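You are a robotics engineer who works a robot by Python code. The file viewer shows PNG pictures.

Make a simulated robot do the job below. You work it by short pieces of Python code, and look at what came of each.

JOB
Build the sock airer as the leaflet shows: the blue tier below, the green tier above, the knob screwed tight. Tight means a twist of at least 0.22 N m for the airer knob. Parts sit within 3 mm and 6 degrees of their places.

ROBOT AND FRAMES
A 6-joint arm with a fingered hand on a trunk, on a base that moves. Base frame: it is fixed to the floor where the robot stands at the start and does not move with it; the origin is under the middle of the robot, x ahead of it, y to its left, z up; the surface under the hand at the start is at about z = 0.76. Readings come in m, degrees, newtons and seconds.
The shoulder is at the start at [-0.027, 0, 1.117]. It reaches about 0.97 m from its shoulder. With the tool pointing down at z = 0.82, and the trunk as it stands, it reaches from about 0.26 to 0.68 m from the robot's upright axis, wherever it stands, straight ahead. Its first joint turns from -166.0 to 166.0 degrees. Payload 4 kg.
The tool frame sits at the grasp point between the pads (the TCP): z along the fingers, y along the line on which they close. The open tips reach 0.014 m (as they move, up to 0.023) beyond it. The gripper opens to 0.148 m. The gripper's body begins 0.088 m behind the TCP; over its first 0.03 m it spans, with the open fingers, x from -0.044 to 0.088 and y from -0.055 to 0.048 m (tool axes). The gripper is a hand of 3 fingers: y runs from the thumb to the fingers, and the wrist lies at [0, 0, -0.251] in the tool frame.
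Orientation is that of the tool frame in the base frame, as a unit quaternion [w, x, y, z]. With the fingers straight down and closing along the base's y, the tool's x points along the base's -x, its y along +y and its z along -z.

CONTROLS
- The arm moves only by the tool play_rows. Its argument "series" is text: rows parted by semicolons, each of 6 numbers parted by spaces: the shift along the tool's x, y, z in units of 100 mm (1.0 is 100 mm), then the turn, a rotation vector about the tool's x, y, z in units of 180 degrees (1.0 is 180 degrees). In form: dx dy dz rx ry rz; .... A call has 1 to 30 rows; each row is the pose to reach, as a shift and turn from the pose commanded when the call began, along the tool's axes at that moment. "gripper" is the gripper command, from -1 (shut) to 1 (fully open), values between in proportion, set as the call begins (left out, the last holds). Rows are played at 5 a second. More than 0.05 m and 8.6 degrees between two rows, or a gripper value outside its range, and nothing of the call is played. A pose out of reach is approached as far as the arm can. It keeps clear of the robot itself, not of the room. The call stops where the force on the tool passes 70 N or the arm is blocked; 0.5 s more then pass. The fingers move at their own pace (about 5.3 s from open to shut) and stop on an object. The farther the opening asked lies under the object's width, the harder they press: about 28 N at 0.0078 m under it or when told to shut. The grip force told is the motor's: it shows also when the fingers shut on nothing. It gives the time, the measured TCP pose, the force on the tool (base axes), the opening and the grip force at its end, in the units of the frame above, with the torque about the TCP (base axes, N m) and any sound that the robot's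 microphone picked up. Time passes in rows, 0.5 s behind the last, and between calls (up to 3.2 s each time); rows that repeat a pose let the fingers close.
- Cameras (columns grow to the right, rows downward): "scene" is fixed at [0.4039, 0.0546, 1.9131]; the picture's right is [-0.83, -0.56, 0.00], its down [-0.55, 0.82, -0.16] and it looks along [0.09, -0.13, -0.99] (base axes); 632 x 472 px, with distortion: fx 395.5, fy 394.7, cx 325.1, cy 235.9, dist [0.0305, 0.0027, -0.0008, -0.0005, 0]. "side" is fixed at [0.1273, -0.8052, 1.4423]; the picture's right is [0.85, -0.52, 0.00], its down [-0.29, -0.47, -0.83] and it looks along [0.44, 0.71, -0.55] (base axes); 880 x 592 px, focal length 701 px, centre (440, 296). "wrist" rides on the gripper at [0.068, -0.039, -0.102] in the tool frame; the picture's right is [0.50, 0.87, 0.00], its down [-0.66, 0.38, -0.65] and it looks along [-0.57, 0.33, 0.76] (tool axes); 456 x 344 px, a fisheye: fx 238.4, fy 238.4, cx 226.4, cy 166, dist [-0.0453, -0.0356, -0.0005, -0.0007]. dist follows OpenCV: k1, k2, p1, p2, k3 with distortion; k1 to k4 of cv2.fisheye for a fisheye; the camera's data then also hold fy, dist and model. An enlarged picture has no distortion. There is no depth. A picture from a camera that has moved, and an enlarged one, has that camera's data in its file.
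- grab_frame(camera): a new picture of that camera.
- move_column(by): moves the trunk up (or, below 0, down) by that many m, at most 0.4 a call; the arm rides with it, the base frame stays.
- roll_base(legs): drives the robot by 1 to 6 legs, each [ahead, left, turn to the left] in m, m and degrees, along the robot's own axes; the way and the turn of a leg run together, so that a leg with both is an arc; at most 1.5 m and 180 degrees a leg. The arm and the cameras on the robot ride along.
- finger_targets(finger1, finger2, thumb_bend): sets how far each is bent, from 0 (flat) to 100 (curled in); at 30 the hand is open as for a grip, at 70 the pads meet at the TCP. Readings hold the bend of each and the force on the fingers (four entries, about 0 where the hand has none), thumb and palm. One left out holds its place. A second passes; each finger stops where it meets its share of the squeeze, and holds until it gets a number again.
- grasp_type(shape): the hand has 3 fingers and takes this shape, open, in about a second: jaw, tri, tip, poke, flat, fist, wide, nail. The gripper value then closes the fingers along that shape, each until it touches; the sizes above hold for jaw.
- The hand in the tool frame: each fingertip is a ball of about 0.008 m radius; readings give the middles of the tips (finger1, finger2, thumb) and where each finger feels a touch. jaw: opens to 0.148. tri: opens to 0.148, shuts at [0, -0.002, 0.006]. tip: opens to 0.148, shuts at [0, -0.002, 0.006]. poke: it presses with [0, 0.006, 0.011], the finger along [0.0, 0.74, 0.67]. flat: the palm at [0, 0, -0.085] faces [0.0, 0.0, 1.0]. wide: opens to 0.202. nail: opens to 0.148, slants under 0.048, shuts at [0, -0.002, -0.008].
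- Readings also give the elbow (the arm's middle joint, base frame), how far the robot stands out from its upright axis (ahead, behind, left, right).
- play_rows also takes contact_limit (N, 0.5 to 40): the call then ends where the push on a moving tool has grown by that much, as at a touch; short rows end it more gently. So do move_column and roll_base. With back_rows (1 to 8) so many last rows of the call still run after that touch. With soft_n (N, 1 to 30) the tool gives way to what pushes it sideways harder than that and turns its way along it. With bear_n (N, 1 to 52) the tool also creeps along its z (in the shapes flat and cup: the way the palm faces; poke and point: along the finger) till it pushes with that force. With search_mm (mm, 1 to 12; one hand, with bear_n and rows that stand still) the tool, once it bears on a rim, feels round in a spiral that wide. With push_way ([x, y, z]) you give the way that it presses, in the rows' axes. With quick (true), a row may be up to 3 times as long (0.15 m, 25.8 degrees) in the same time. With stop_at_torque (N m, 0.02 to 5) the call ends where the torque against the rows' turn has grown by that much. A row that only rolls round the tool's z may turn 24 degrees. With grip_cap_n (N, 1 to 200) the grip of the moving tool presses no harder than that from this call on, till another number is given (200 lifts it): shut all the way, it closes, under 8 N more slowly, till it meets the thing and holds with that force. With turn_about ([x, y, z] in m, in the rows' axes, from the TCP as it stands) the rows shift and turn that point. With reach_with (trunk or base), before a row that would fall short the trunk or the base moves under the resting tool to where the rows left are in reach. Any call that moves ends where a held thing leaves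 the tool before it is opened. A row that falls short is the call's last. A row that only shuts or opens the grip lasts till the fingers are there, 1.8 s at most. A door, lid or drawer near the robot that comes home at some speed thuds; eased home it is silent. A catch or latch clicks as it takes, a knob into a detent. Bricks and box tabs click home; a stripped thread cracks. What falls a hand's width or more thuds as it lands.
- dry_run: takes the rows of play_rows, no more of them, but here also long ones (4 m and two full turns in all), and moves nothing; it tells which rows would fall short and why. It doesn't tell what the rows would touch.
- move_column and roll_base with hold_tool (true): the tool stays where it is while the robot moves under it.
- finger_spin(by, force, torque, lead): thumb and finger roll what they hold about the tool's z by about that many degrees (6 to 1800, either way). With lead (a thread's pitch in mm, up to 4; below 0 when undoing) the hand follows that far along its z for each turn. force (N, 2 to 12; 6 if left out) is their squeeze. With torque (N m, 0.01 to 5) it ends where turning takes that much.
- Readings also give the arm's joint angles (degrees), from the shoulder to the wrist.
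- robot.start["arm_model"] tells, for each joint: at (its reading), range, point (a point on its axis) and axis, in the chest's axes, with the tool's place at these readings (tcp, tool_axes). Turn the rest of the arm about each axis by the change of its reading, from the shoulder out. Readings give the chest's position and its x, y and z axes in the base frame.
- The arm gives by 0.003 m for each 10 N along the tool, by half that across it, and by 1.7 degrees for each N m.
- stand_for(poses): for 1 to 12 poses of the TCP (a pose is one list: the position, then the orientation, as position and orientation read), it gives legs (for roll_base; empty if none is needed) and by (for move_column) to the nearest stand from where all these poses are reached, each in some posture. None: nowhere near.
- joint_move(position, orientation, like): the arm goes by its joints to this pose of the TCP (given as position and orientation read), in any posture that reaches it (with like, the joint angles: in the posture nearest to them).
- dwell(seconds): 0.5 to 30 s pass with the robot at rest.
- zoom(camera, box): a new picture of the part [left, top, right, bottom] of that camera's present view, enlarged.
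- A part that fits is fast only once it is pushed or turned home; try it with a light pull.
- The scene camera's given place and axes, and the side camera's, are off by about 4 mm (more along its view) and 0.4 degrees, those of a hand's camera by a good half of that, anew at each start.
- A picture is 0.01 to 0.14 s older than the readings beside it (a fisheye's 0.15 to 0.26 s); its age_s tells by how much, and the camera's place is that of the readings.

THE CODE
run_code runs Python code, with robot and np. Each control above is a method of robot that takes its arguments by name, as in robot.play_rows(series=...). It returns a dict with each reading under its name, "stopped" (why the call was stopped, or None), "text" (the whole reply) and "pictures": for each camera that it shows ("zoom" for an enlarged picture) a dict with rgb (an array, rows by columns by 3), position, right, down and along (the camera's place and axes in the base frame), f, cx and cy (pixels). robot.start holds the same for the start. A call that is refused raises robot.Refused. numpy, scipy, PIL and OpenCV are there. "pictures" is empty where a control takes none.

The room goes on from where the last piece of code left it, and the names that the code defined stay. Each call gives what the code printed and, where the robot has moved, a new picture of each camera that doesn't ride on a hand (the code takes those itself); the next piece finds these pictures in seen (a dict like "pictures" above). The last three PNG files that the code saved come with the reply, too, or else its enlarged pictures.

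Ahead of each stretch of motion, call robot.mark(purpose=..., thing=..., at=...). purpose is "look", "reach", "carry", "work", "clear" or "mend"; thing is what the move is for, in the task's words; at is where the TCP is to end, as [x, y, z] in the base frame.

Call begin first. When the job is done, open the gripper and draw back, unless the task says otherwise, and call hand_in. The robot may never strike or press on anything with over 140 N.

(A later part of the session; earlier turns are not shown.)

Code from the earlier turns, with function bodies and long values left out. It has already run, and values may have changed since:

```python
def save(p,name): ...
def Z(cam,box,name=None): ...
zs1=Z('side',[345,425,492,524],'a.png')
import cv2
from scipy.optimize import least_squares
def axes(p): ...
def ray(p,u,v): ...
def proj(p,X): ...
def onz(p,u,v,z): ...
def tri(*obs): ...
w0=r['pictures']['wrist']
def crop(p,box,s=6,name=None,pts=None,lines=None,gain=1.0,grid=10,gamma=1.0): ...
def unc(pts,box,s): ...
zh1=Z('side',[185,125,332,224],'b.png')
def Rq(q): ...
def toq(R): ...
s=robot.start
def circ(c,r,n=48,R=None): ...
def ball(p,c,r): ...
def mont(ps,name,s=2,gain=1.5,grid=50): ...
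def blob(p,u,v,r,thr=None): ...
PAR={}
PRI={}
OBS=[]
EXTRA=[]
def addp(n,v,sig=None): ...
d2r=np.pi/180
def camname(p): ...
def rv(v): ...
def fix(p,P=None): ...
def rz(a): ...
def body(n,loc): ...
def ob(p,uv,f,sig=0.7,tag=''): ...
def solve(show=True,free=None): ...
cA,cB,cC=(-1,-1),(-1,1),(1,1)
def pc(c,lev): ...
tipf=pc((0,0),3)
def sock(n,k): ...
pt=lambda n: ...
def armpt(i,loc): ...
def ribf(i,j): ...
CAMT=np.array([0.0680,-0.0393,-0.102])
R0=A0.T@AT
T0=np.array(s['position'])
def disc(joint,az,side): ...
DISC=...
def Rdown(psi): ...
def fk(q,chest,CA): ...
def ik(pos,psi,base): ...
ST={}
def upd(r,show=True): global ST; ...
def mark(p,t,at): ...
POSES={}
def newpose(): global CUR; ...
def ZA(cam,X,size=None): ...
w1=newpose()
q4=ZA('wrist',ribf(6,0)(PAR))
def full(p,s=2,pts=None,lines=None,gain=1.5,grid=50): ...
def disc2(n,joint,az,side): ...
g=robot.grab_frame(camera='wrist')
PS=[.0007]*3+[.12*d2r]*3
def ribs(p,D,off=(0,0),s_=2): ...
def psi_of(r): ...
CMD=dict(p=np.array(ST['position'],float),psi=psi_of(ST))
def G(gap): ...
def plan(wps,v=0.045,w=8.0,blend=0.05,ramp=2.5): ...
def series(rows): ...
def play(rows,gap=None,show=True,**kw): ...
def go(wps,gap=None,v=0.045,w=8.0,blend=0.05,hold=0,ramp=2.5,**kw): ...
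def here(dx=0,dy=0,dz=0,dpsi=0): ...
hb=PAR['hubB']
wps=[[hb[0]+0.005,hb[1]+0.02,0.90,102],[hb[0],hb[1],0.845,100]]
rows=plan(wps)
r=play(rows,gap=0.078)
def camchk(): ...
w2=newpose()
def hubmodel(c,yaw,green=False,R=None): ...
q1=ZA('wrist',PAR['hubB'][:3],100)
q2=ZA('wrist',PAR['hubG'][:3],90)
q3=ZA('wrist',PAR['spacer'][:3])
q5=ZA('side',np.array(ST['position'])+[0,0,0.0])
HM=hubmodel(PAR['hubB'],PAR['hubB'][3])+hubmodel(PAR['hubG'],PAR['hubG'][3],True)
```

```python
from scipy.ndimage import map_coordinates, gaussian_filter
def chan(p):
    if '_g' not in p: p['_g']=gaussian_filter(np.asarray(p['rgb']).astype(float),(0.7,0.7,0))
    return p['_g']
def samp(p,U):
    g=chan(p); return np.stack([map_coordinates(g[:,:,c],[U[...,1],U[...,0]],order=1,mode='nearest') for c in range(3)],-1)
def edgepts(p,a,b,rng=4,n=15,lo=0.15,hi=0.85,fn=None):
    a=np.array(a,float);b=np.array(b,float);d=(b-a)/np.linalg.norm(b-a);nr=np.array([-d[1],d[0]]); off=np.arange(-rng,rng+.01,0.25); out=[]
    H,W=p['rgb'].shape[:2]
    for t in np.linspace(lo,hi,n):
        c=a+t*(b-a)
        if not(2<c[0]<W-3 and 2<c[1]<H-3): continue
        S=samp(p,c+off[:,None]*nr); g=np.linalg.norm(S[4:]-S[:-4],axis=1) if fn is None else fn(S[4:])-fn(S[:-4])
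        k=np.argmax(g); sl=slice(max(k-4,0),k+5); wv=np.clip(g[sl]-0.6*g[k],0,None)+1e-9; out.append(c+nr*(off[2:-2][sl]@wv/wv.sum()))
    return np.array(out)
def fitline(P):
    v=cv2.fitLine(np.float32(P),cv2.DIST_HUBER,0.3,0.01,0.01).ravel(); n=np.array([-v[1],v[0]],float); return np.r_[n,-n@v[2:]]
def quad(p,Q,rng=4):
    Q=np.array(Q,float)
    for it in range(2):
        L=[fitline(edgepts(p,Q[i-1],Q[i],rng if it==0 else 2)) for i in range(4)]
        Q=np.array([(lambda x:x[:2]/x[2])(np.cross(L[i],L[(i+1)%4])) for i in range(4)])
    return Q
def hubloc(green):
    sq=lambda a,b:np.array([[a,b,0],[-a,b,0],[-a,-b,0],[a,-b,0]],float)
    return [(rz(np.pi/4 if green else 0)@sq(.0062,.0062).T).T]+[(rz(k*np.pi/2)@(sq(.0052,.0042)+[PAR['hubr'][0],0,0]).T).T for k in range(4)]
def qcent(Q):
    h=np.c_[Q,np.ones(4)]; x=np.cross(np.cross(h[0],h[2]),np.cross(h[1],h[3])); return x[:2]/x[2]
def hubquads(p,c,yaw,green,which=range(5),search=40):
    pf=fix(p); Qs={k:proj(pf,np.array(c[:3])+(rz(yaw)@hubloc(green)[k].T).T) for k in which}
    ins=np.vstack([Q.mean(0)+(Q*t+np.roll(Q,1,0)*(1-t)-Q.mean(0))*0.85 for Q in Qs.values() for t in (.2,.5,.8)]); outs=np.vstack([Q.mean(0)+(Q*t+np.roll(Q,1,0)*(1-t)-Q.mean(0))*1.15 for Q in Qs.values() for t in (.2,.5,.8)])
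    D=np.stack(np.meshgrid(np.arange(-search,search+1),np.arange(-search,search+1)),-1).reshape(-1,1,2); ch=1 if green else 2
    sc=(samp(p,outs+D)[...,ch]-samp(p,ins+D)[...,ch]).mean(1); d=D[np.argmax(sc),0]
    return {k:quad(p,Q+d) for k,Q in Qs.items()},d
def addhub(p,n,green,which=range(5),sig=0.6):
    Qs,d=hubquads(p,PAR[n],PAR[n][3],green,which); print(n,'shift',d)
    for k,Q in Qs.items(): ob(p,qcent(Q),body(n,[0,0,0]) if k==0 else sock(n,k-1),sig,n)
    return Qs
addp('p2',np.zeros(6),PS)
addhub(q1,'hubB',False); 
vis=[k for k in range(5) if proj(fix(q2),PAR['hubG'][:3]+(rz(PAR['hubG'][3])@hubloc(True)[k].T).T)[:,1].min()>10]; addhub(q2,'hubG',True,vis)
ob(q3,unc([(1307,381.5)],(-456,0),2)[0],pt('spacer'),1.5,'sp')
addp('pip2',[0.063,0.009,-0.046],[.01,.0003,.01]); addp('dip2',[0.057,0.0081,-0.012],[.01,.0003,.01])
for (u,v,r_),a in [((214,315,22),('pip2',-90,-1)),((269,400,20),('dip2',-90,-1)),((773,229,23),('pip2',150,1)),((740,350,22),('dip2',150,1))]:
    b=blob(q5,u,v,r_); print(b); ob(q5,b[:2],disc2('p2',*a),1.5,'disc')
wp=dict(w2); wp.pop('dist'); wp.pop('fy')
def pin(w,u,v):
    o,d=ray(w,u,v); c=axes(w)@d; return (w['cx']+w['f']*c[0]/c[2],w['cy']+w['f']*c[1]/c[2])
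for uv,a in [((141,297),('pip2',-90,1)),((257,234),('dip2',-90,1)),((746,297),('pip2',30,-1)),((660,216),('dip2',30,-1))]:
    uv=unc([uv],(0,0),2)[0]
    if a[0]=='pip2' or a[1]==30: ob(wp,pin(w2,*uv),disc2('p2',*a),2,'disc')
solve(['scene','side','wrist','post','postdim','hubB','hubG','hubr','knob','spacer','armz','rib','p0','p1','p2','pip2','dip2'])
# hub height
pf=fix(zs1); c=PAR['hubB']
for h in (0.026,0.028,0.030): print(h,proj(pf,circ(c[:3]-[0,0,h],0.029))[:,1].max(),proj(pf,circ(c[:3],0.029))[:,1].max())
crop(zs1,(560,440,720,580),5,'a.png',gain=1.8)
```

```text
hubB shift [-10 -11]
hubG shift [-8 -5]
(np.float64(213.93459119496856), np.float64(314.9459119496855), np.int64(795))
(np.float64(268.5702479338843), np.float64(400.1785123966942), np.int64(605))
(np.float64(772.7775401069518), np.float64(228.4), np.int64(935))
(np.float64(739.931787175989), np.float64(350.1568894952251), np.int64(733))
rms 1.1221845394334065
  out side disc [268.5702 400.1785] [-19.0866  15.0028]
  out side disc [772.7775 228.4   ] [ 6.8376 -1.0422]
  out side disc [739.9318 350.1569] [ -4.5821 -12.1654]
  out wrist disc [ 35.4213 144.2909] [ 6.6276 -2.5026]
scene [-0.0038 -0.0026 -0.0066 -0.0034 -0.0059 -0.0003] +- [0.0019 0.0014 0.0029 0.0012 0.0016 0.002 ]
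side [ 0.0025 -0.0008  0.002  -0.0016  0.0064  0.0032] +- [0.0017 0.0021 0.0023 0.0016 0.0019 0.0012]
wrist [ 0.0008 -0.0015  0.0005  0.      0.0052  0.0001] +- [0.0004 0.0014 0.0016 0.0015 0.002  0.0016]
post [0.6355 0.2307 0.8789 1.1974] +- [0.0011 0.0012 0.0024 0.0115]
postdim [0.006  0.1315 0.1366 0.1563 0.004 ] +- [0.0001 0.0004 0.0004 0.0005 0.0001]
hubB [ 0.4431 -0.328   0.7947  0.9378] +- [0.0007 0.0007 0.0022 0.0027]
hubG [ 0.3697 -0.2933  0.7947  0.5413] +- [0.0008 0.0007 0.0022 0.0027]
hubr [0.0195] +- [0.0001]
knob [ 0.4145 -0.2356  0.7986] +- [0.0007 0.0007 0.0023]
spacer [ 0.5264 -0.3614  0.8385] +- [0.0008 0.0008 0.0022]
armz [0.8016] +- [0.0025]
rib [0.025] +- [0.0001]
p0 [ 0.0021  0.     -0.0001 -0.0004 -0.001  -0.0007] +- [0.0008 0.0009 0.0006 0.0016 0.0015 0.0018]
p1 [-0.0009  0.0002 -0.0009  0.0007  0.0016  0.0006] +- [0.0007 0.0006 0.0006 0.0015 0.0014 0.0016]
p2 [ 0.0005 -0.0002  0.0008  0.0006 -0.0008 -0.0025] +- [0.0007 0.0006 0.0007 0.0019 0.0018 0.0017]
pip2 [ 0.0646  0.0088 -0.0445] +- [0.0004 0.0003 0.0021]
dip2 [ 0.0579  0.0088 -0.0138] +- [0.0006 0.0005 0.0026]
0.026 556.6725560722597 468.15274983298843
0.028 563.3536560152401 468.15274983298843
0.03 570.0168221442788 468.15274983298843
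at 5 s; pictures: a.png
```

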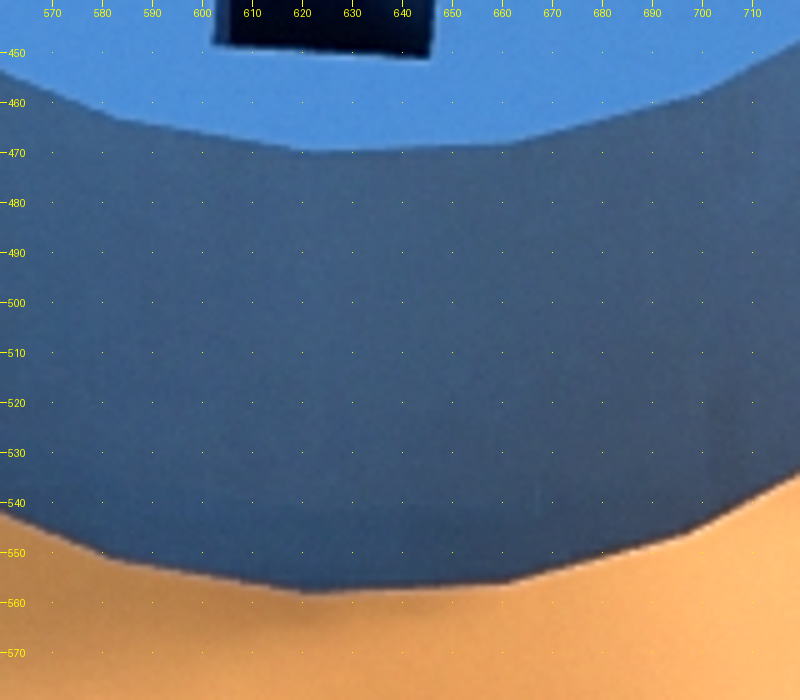

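```python
OBS[:]=[o for o in OBS if not(o[4]=='disc' and (o[0] is q5 or o[0] is wp))]
for k in ('pip2','dip2'): PAR.pop(k);PRI.pop(k)
PRI['rib']=(np.array([0.025]),np.array([0.00003]))
solve(['wrist','post','hubB','hubG','hubr','armz','p2'])
def toolpose(n=None,P=None):
    n=n or CUR; P=P or PAR; e=P.get(n,np.zeros(6)); R=rv(e[3:])@POSES[n]['R']; return POSES[n]['w']['position']+e[:3]-R@CAMT,R
T,R=toolpose(); print(T,CMD)
T0_,R0_=toolpose('p0')
mont([crop(zh1,(60,150,800,560),1,lines=[ball(fix(zh1),T0_+R0_@t,0.008) for t in s['fingertips']],gain=1.6,grid=50),crop(q5,(150,50,800,520),1,lines=[ball(fix(q5),T+R@t,0.008) for t in ST['fingertips']],gain=1.6,grid=50)],'a.png')
off=T-CMD['p']; hb=PAR['hubB']
tgt=np.array([hb[0],hb[1],hb[2]-0.003])-off
go([list(tgt)+[100]],v=0.02)
r=play([here()],gap=0.0,grip_cap_n=20); print(r['fingertips'],r['bend'],r['finger forces'])
```

```text
rms 0.3439179295051126
wrist [ 0.0005 -0.0014  0.0004  0.0004  0.004   0.0013] +- [0.0004 0.0014 0.0016 0.0015 0.0021 0.0016]
post [0.6357 0.2297 0.8794 1.1964] +- [0.001  0.001  0.0024 0.0115]
hubB [ 0.4427 -0.3282  0.7948  0.9368] +- [0.0008 0.0007 0.0022 0.0027]
hubG [ 0.3693 -0.2934  0.7948  0.5401] +- [0.0007 0.0007 0.0022 0.0027]
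hubr [0.0195] +- [0.]
armz [0.8023] +- [0.0023]
p2 [ 0.0004 -0.      0.0008 -0.0003 -0.0008 -0.0015] +- [0.0006 0.0006 0.0007 0.0019 0.0019 0.0017]
[ 0.4438 -0.3263  0.8465] {'p': array([ 0.4438, -0.3272,  0.845 ]), 'psi': np.float64(100.0)}
t 6.2 pos [0.4429, -0.3279, 0.7907] psi 100.14 zax [-0.0041 -0.0018 -1.    ] F [0.2, 0.6, 0.9] T [-0.05, 0.01, 0.01] gap 0.0777 gf 0.1 stop None
    {"joints allow a turn about the tool's z of": [240.0, -100.0]}
    meas-cmd mm [0.1692 1.3129 0.4575] J [39.3, 45.8, 0.0, 96.7, 9.5, 31.6, -72.6] chest z 1.1211
t 7.7 pos [0.4427, -0.3279, 0.7909] psi 100.14 zax [-0.0041 -0.0018 -1.    ] F [-0.6, 0.7, -0.6] T [0.01, 0.03, -0.03] gap 0.0545 gf 19.6 stop None
    {'mean force': [-0.14, 0.13, 0.0], 'touch': [[0.0242, 0.0163, 0.0054], [-0.0255, 0.0147, 0.0048], [-0.0004, -0.0281, 0.0045]], "joints allow a turn about the tool's z of": [240.0, -100.0]}
    meas-cmd mm [-0.0308  1.3129  0.6575] J [39.3, 45.8, 0.0, 96.7, 9.5, 31.5, -72.6] chest z 1.1211
[[0.0285, 0.018, 0.0057], [-0.0302, 0.0176, 0.0056], [0.0007, -0.0333, 0.0054]] [56.0, 56.0, 55.0] [17.0, 17.3, 0.0, 0.1, 17.3, 0.1]
at 8 s; pictures: scene, side, a.png
```

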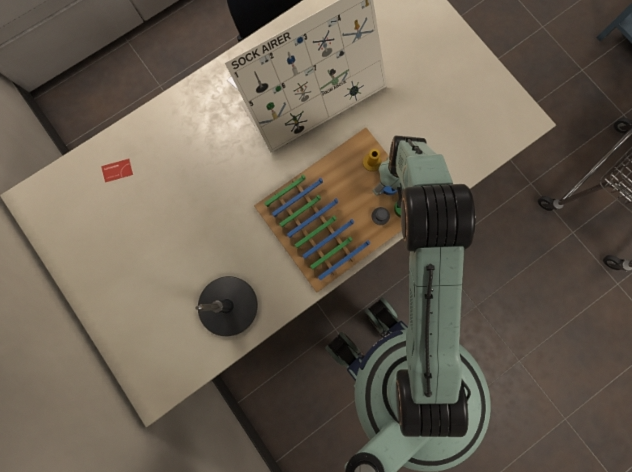

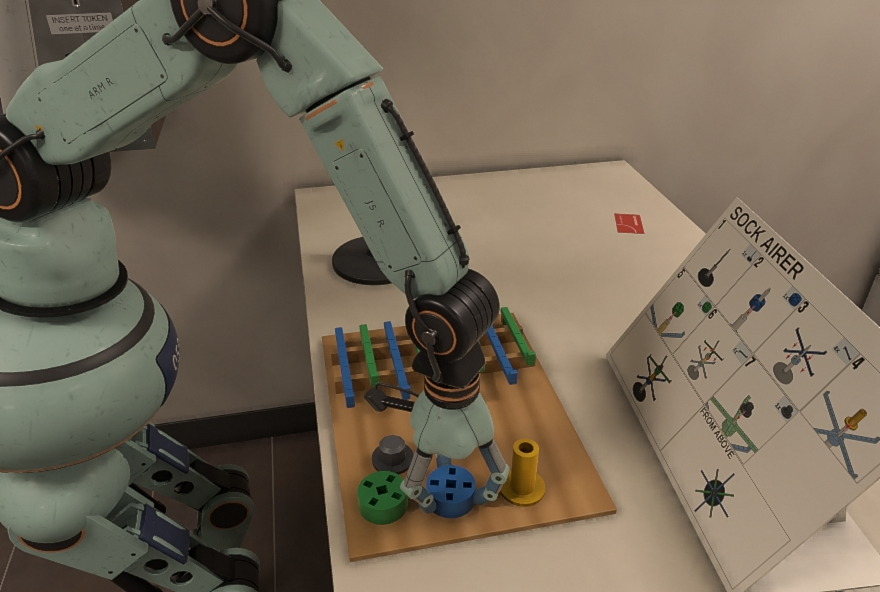

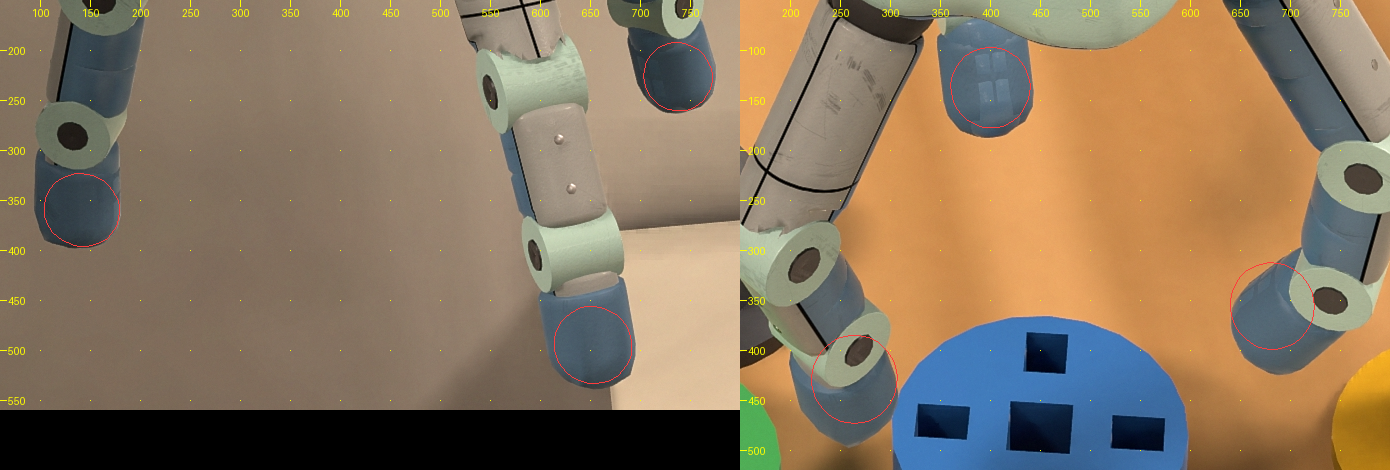

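```python
def fithub(views,c0,yaw0,green,tilt=True,zfix=None,search=40):
    D=[]
    for p,which in views:
        Qs,d=hubquads(p,c0,yaw0,green,which,search); D.append((fix(p),Qs))
    HL=hubloc(green)
    def res(x):
        R=rv([x[4],x[5],0])@rz(x[3]); o=[]
        for pf,Qs in D:
            for k,Q in Qs.items():
                L=HL[k]; L=L+np.sign(1)*(L-L.mean(0))/np.linalg.norm(L-L.mean(0),axis=1)[:,None]*x[6]
                o+=list((proj(pf,x[:3]+(R@L.T).T)-Q).ravel())
        o+=list(x[4:6]/(0.05 if tilt else 1e-4)); o.append(x[6]/0.0003)
        if zfix is not None: o.append((x[2]-zfix)/1e-5)
        return np.array(o)
    S=least_squares(res,np.r_[c0[:3],yaw0,0,0,0],x_scale='jac',loss='soft_l1'); x=S.x
    print('  hub fit',x[:3],'yaw %.2f'%(x[3]/d2r),'tilt',x[4:6]/d2r,'grow mm %.2f'%(x[6]*1e3),'rms %.2f'%np.sqrt((S.fun**2).mean()))
    return x[:3],rv([x[4],x[5],0])@rz(x[3]),x[3]
w3=newpose(); camchk(); q1=ZA('wrist',PAR['hubB'][:3],120); q2=ZA('side',PAR['hubB'][:3])
c,Rh,yaw=fithub([(q1,range(5))],PAR['hubB'],PAR['hubB'][3],False); fithub([(q1,range(5))],PAR['hubB'],PAR['hubB'][3],False,tilt=False)
fithub([(q2,range(5))],PAR['hubB'],PAR['hubB'][3],False,tilt=False,zfix=PAR['hubB'][2])
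T,R=toolpose(); hin=R.T@(c-T); print('in hand',hin); dyaw=yaw/d2r-CMD['psi']
addp('p3',np.zeros(6),PS); addp('hubB3',np.r_[c,yaw]); addhub(q1,'hubB3',False); addhub(q2,'hubB3',False)
po=PAR['post']; psi=po[3]/d2r-dyaw; print(psi)
tgt=np.array([po[0],po[1],po[2]+0.1563+0.014+0.026])-Rdown(psi).apply(hin)-off
mark('carry','blue hub',[tgt[0],tgt[1],0.957])
r=go([here(dz=0.10),[tgt[0]-0.035,tgt[1]-0.11,tgt[2]+0.012,psi],list(tgt)+[psi]],blend=0.07); print(r['fingertips'])
w4=newpose(); camchk(); T,R=toolpose(); c0=T+R@hin
q1=ZA('wrist',c0,120); q2=ZA('side',c0-[0,0,0.02]); q3=ZA('wrist',po[:3]+[0,0,0.03])
mont([full(w4),full(q3,pts=[pc(c,l)(PAR) for c in [(-1,-1),(-1,1),(1,1),(1,-1)] for l in (0,1)])],'a.png'); mont([full(q2,lines=hubmodel(c0,po[3]))],'b.png')
```

```text
p3 tcp by cam [ 0.4412 -0.3301  0.7914] reading [ 0.4427 -0.3279  0.7909] cmd [ 0.4427 -0.3292  0.7902] zax [-0.0011 -0.0031 -1.    ] psi 100.22688790564762
  hub fit [ 0.4412 -0.3301  0.796 ] yaw 53.08 tilt [0.1263 0.0705] grow mm 0.07 rms 0.17
  hub fit [ 0.4412 -0.3301  0.7959] yaw 53.07 tilt [0.0001 0.    ] grow mm 0.07 rms 0.19
  hub fit [ 0.443  -0.3283  0.7948] yaw 52.52 tilt [ 0.0001 -0.0001] grow mm 0.05 rms 0.42
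in hand [-0.     -0.0001 -0.0045]
hubB3 shift [ 1 -1]
hubB3 shift [ 4 -5]
115.46398934745429
t 11.8 pos [0.6339, 0.2297, 1.0712] psi 115.58 zax [-0.0004 -0.0045 -1.    ] F [0.3, 0.8, -0.1] T [-0.01, 0.03, 0.02] gap 0.0542 gf 19.8 stop None
    {'touch': [[0.0249, 0.016, 0.005], [-0.0265, 0.0158, 0.0044], [0.0, -0.0289, 0.0047]], "joints allow a turn about the tool's z of": [180.0, -160.0]}
    meas-cmd mm [-1.8681  0.9274  1.5391] J [-31.1, 16.9, 0.0, 93.2, -4.9, 63.2, -7.7] chest z 1.1211
[[0.0285, 0.018, 0.0057], [-0.0302, 0.0176, 0.0056], [0.0007, -0.0333, 0.0054]]
p4 tcp by cam [0.635  0.2278 1.0697] reading [0.6339 0.2297 1.0712] cmd [0.6358 0.2288 1.0697] zax [-0.0004 -0.0025 -1.    ] psi 115.47854735239139
at 12 s; pictures: scene, side, a.png, b.png
```

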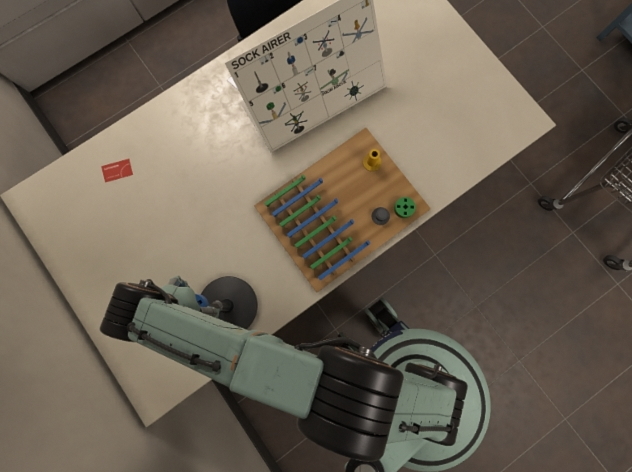

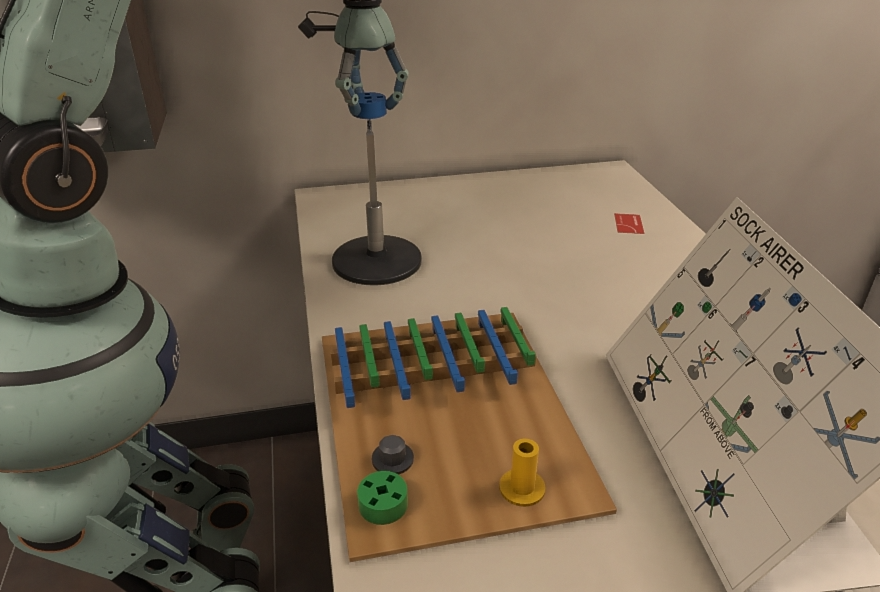

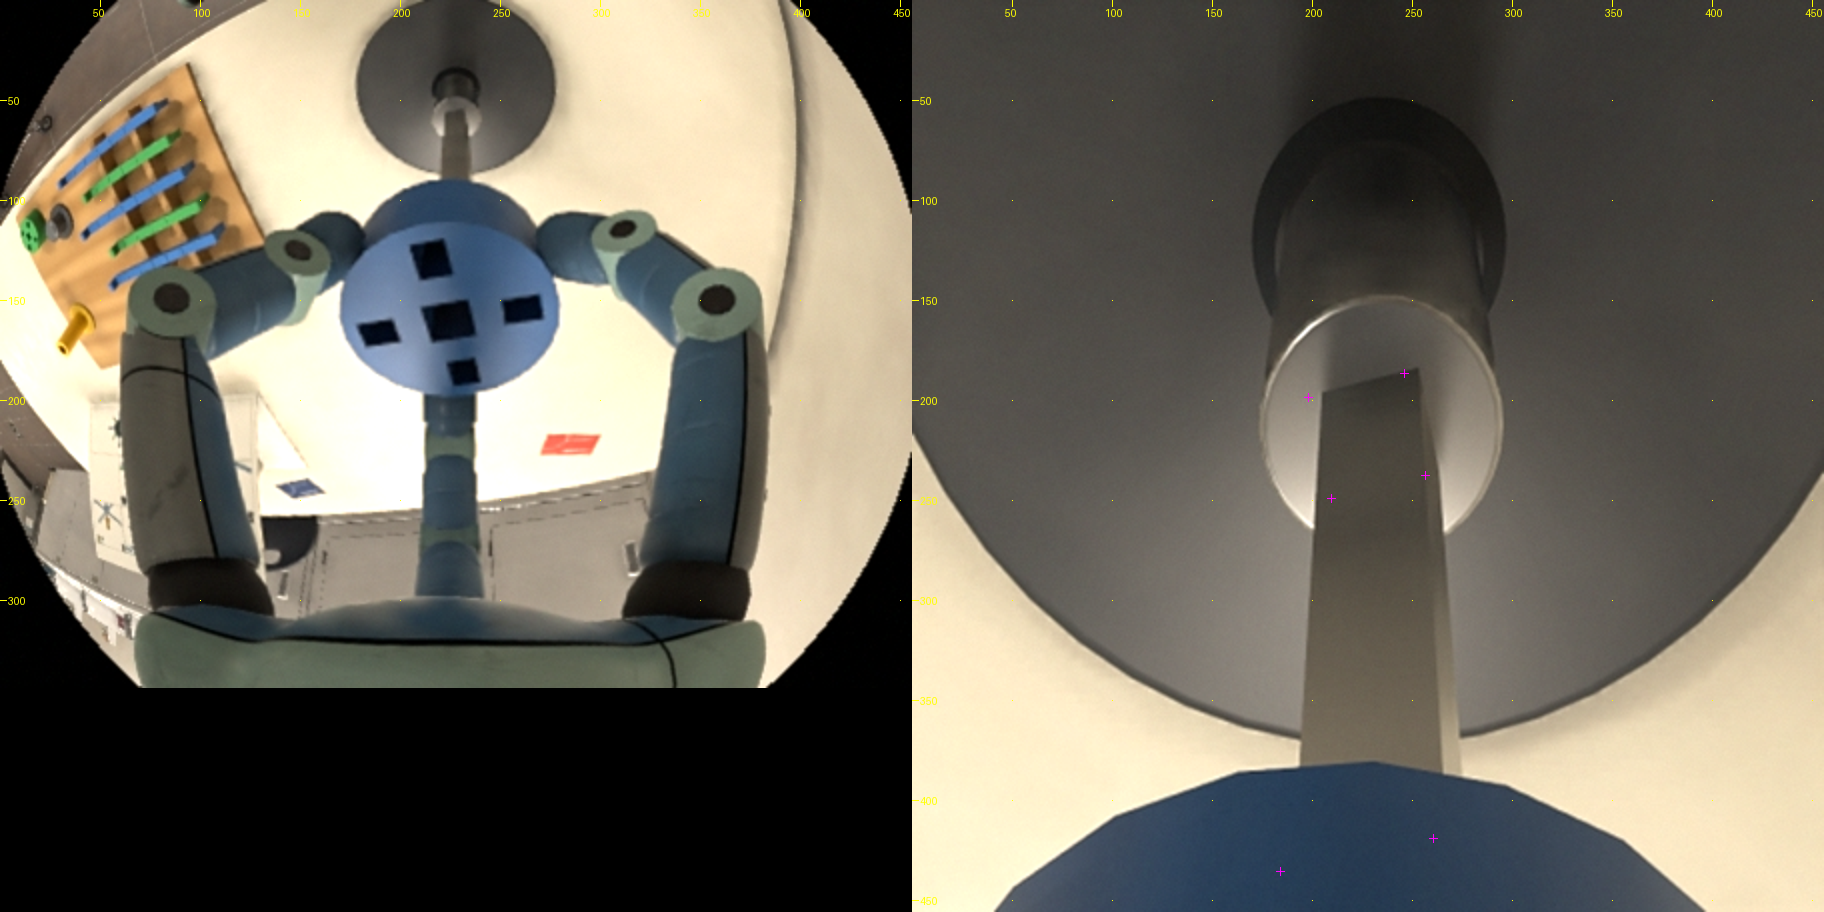

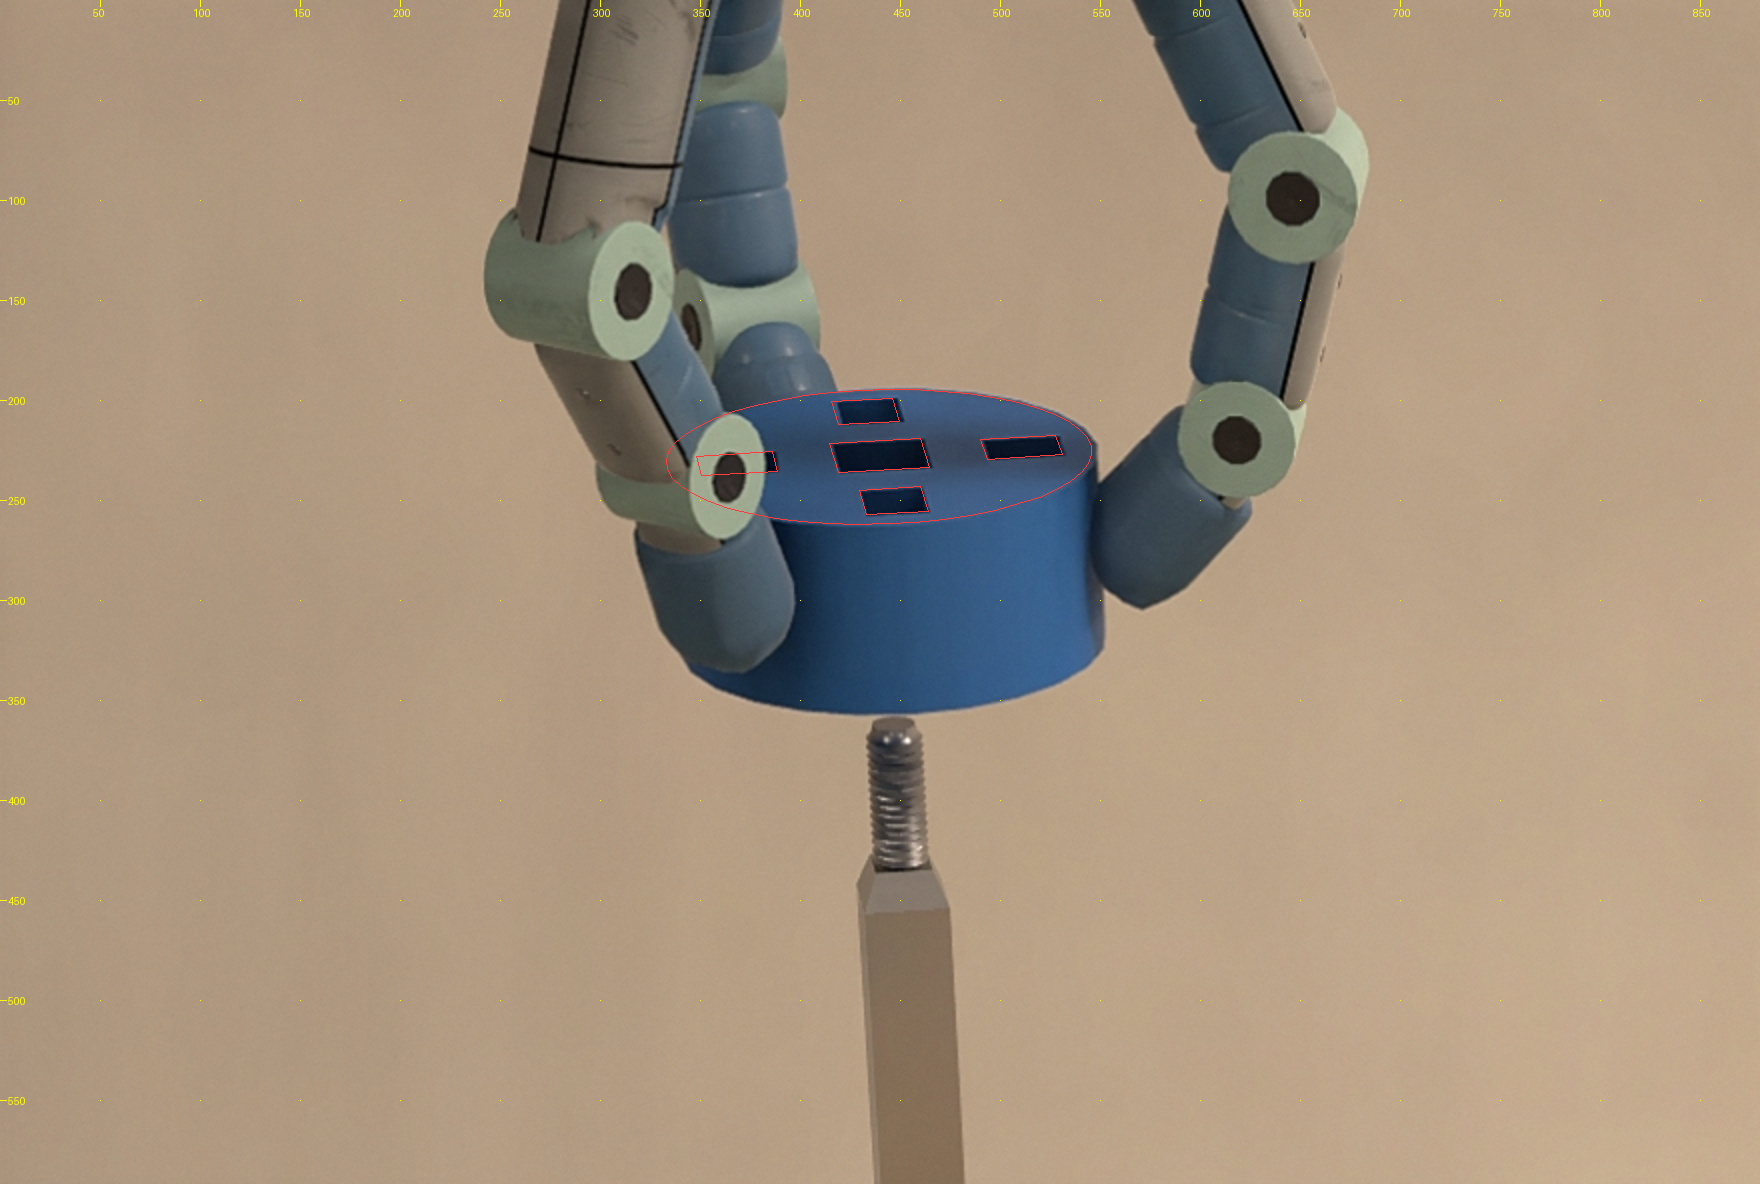

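```python
PS=[.0009]*3+[.12*d2r]*3
for k in ('p1','p2','p3'): PRI[k]=(np.zeros(6),np.array(PS))
addp('p4',np.zeros(6),PS)
addp('hubB4',np.r_[c0,po[3]]); addhub(q1,'hubB4',False)
vis=[k for k in range(5) if proj(fix(q2),c0+(rz(po[3])@hubloc(False)[k].T).T)[:,0].min()>395]; addhub(q2,'hubB4',False,vis)
def near(p,uv,fs): return min(fs,key=lambda f:np.linalg.norm(proj(fix(p),f(PAR))[0]-uv))
PC0=[pc(c,0) for c in [(-1,-1),(-1,1),(1,1),(1,-1)]]
for q in [(1323,393),(1418,367)]:
    uv=unc([q],(-456,0),2)[0]; ob(q3,uv,near(q3,uv,PC0),0.8,'post')
# the independent position readings also bear on each pose
def tie(n): EXTRA.append(lambda P:(toolpose(n,P)[0]-POSES[n]['T'])/0.0009)
for n in ('p1','p2','p3','p4'): tie(n)
for n in ('p1','p2','p3','p4'): EXTRA.append(lambda P,n=n:toolpose(n,P)[1][:2,2]/(0.15*d2r))
q4=ZA('wrist',ribf(2,0)(PAR)); allrib=[ribf(i,j)(PAR) for i in range(8) for j in range(5-i%2)]
solve(['side','wrist','post','postdim','hubB4','hubB3','hubG','armz','p3','p4'])
print('hub-post mm',(PAR['hubB4'][:2]-PAR['post'][:2])*1000,(PAR['hubB4'][3]-PAR['post'][3])/d2r); print(toolpose()[0]-CMD['p'],toolpose()[1][:,2])
mont([full(q4,s=3,pts=[ribf(i,j)(PAR) for i in range(8) for j in range(5-i%2)])],'a.png')
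```

```text
hubB4 shift [1 3]
hubB4 shift [1 0]
rms 0.3514317743484292
side [ 0.001   0.0002  0.0005 -0.0006  0.0077  0.0036] +- [0.0014 0.002  0.0017 0.0013 0.0014 0.0009]
wrist [ 0.0006 -0.0015  0.0002 -0.0003  0.0035  0.0016] +- [0.0003 0.0014 0.0016 0.0012 0.0017 0.0014]
post [0.6359 0.2315 0.8791 1.2011] +- [0.0006 0.0007 0.0023 0.0101]
postdim [0.006  0.1317 0.1367 0.1565 0.004 ] +- [0.     0.0003 0.0003 0.0003 0.0001]
hubB4 [0.6348 0.228  1.0748 1.181 ] +- [0.0006 0.0006 0.0022 0.0032]
hubB3 [ 0.4423 -0.3289  0.7955  0.9224] +- [0.0006 0.0006 0.0022 0.0028]
hubG [ 0.3692 -0.2928  0.7939  0.5404] +- [0.0006 0.0005 0.0022 0.0023]
armz [0.8019] +- [0.0023]
p3 [ 0.0009  0.0011 -0.0001  0.0015 -0.0008 -0.0009] +- [0.0005 0.0006 0.0006 0.0017 0.0016 0.002 ]
p4 [-0.0006  0.0002  0.0003 -0.0001 -0.0003 -0.0002] +- [0.0006 0.0006 0.0005 0.0015 0.0012 0.002 ]
hub-post mm [-1.1144 -3.5276] -1.1519802617044455
[-0.0013 -0.0008  0.0004] [-0.0001 -0.0026 -1.    ]
at 12 s; pictures: a.png
```

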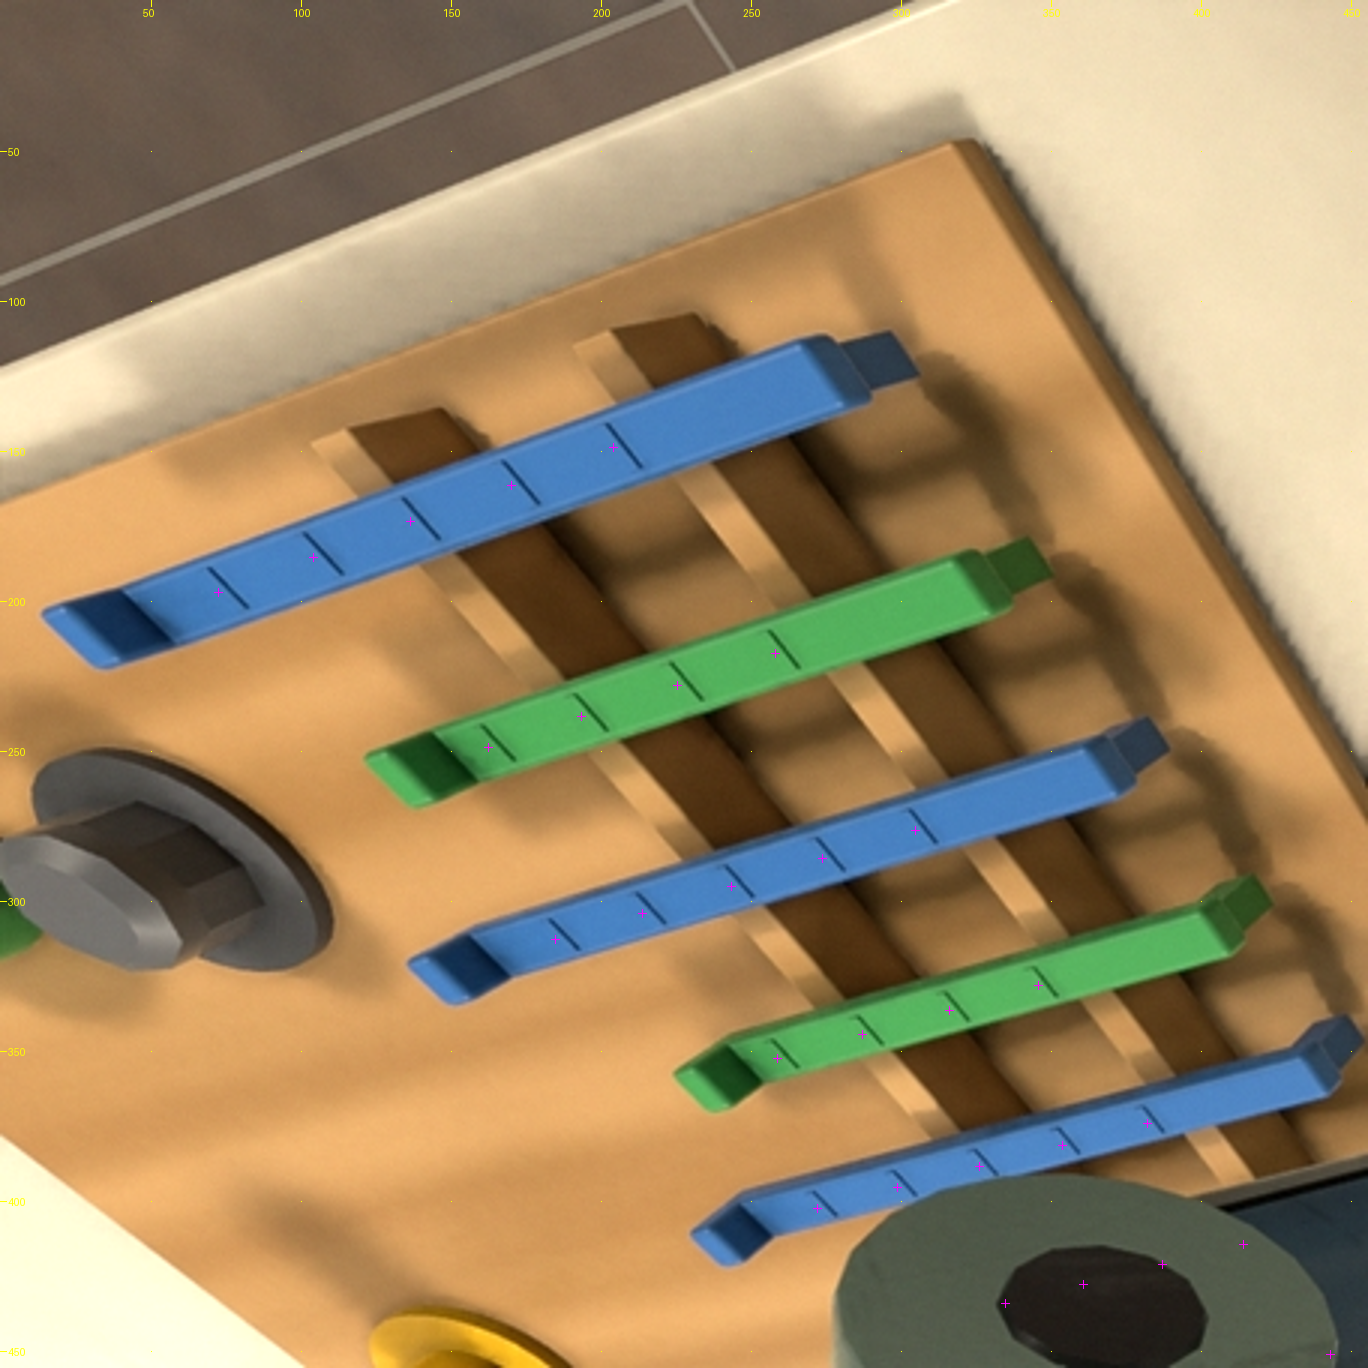

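```python
e=PAR['post'][:2]-PAR['hubB4'][:2]
a=here(e[0],e[1],-0.008,1.0)
rows=[here(e[0]*.7,e[1]*.7,-0.003,0.7),a]+[[a[0],a[1],z,a[3]] for z in np.arange(a[2]-0.005,1.010,-0.005)]
r=play(rows,contact_limit=6); print(r['finger forces'])
w5=newpose(); camchk(); T,R=toolpose(); c0=T+R@hin
q1=ZA('wrist',c0,120); q2=ZA('side',c0-[0,0,0.02]); mont([full(q1),full(q2,s=1)],'a.png')
```

```text
t 14.1 pos [0.6355, 0.2321, 1.0374] psi 116.24 zax [ 0.  0. -1.] F [0.0, 0.1, 0.9] T [-0.01, 0.01, 0.01] gap 0.0542 gf 20.5 stop stopped in row 9: the force on the tool changed by as much as was asked; the commanded pose now lies on the row's line, as far along as the tool got
    {'touch': [[0.0255, 0.0161, 0.0051], [-0.0259, 0.0145, 0.0045], [-0.0002, -0.0286, 0.0055]], "joints allow a turn about the tool's z of": [180.0, -160.0], 'stopped in row 9': "the force on the tool changed by as much as was asked; the commanded pose now lies on the row's line, as far along as the tool got"}
    meas-cmd mm [0. 0. 0.] J [-31.1, 19.2, 0.0, 95.2, -5.0, 58.7, -8.0] chest z 1.1211
[17.7, 18.9, 0.0, 0.0, 18.3, 0.0]
p5 tcp by cam [0.6357 0.2313 1.0382] reading [0.6355 0.2321 1.0374] cmd [0.6355 0.2321 1.0374] zax [ 0.0003 -0.0011 -1.    ] psi 116.32123929323201
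at 14 s; pictures: scene, side, a.png
```

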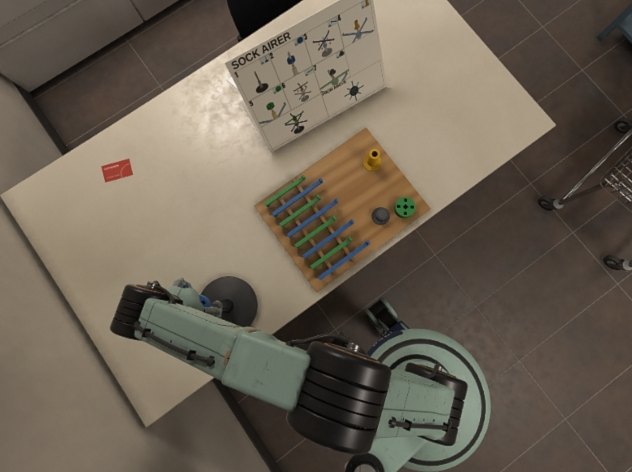

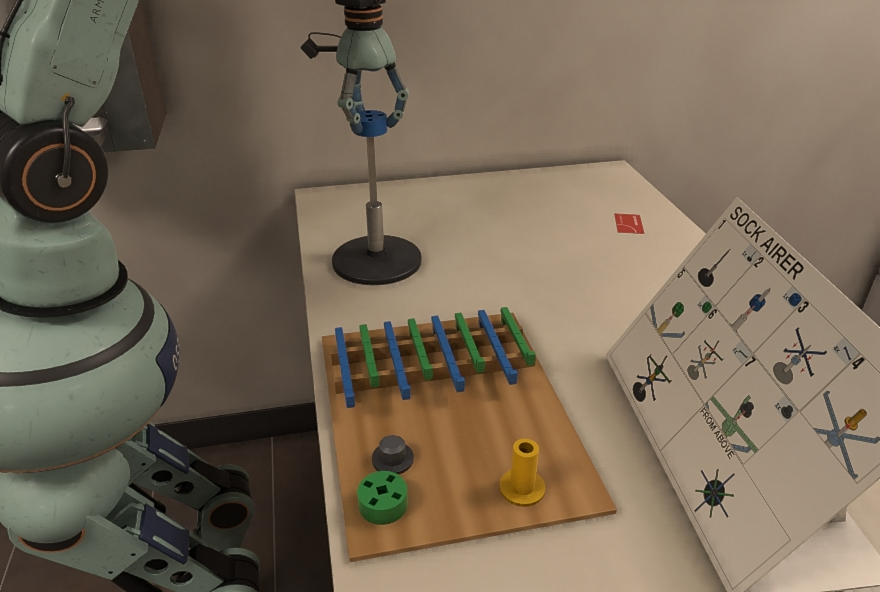

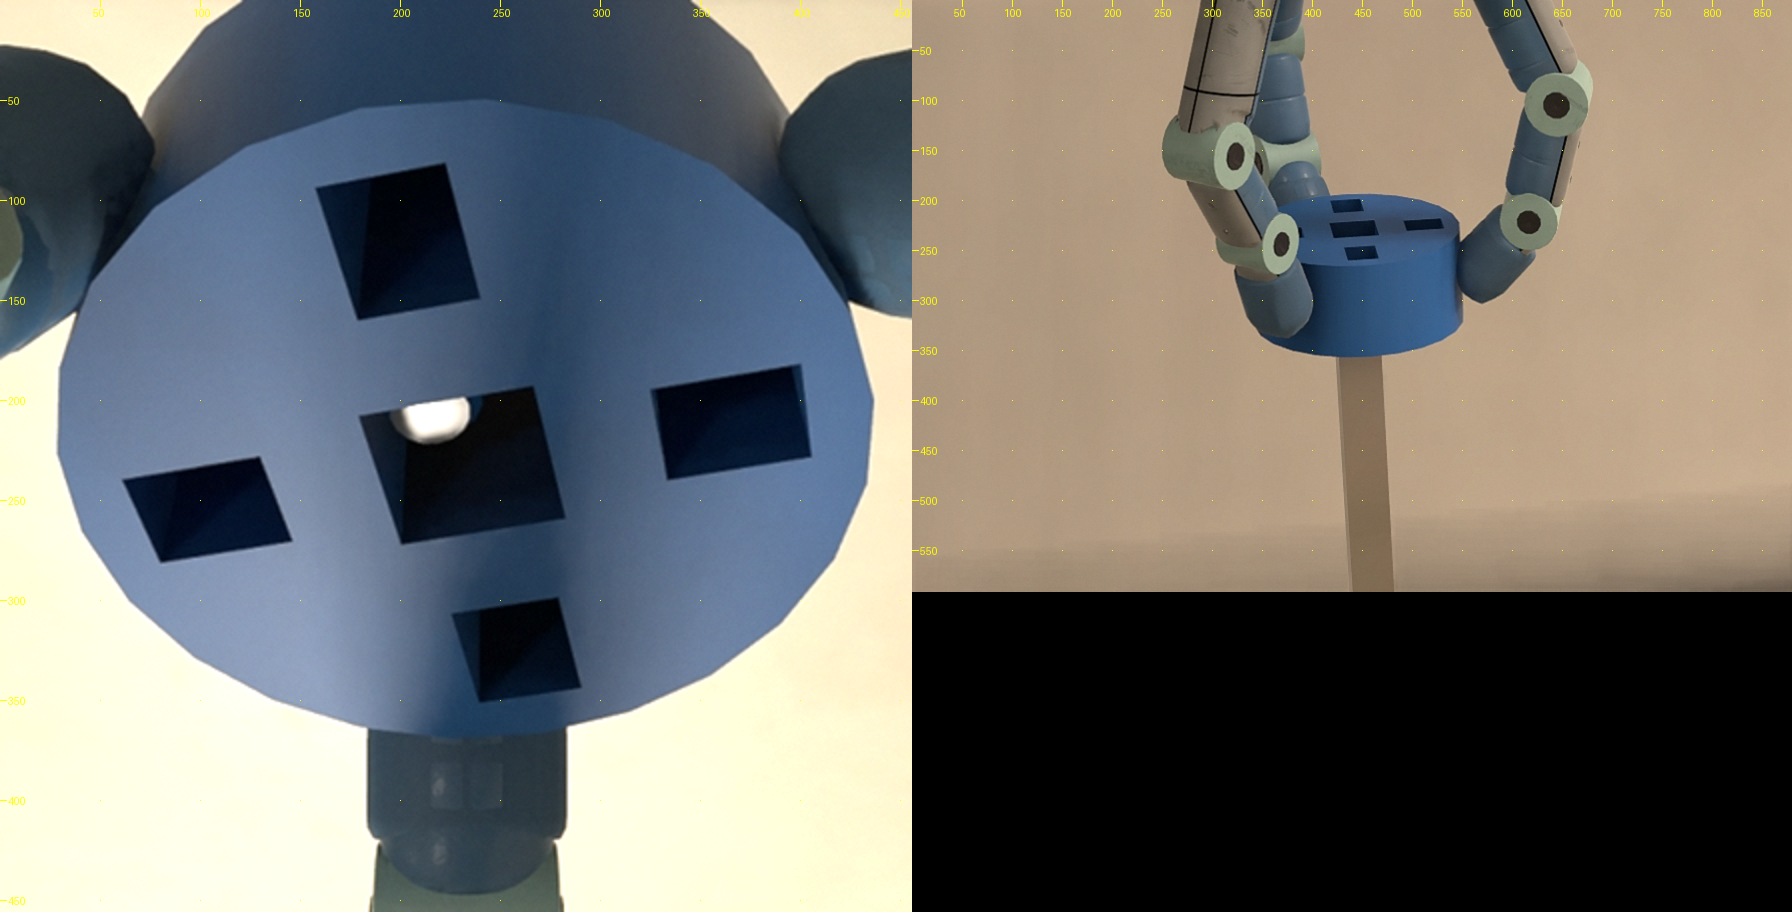

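```python
q3=ZA('wrist',po[:3]+[0,0,0.01]); q6=ZA('wrist',c0); q7=ZA('side',po[:3]-[0,0,0.05]); q8=ZA('scene',po[:3]+[0,0,0.05])
PC0p=[f(PAR) for f in PC0]
mont([full(q3,pts=PC0p),full(q6,lines=[circ(tipf(PAR),0.003),circ(tipf(PAR)-[0,0,0.001],0.004)],gain=1.2)],'a.png'); mont([full(q7,s=1,pts=PC0p),full(q8,s=2,pts=PC0p,lines=hubmodel(c0,po[3]))],'b.png')
c,Rh,yaw=fithub([(q1,range(5))],c0,po[3],False); print(R.T@(c-T))
```

```text
hub fit [0.6359 0.2314 1.043 ] yaw 68.68 tilt [ 0.2478 -0.1545] grow mm 0.09 rms 0.22
[-0.      0.0002 -0.0048]
at 14 s; pictures: a.png
```

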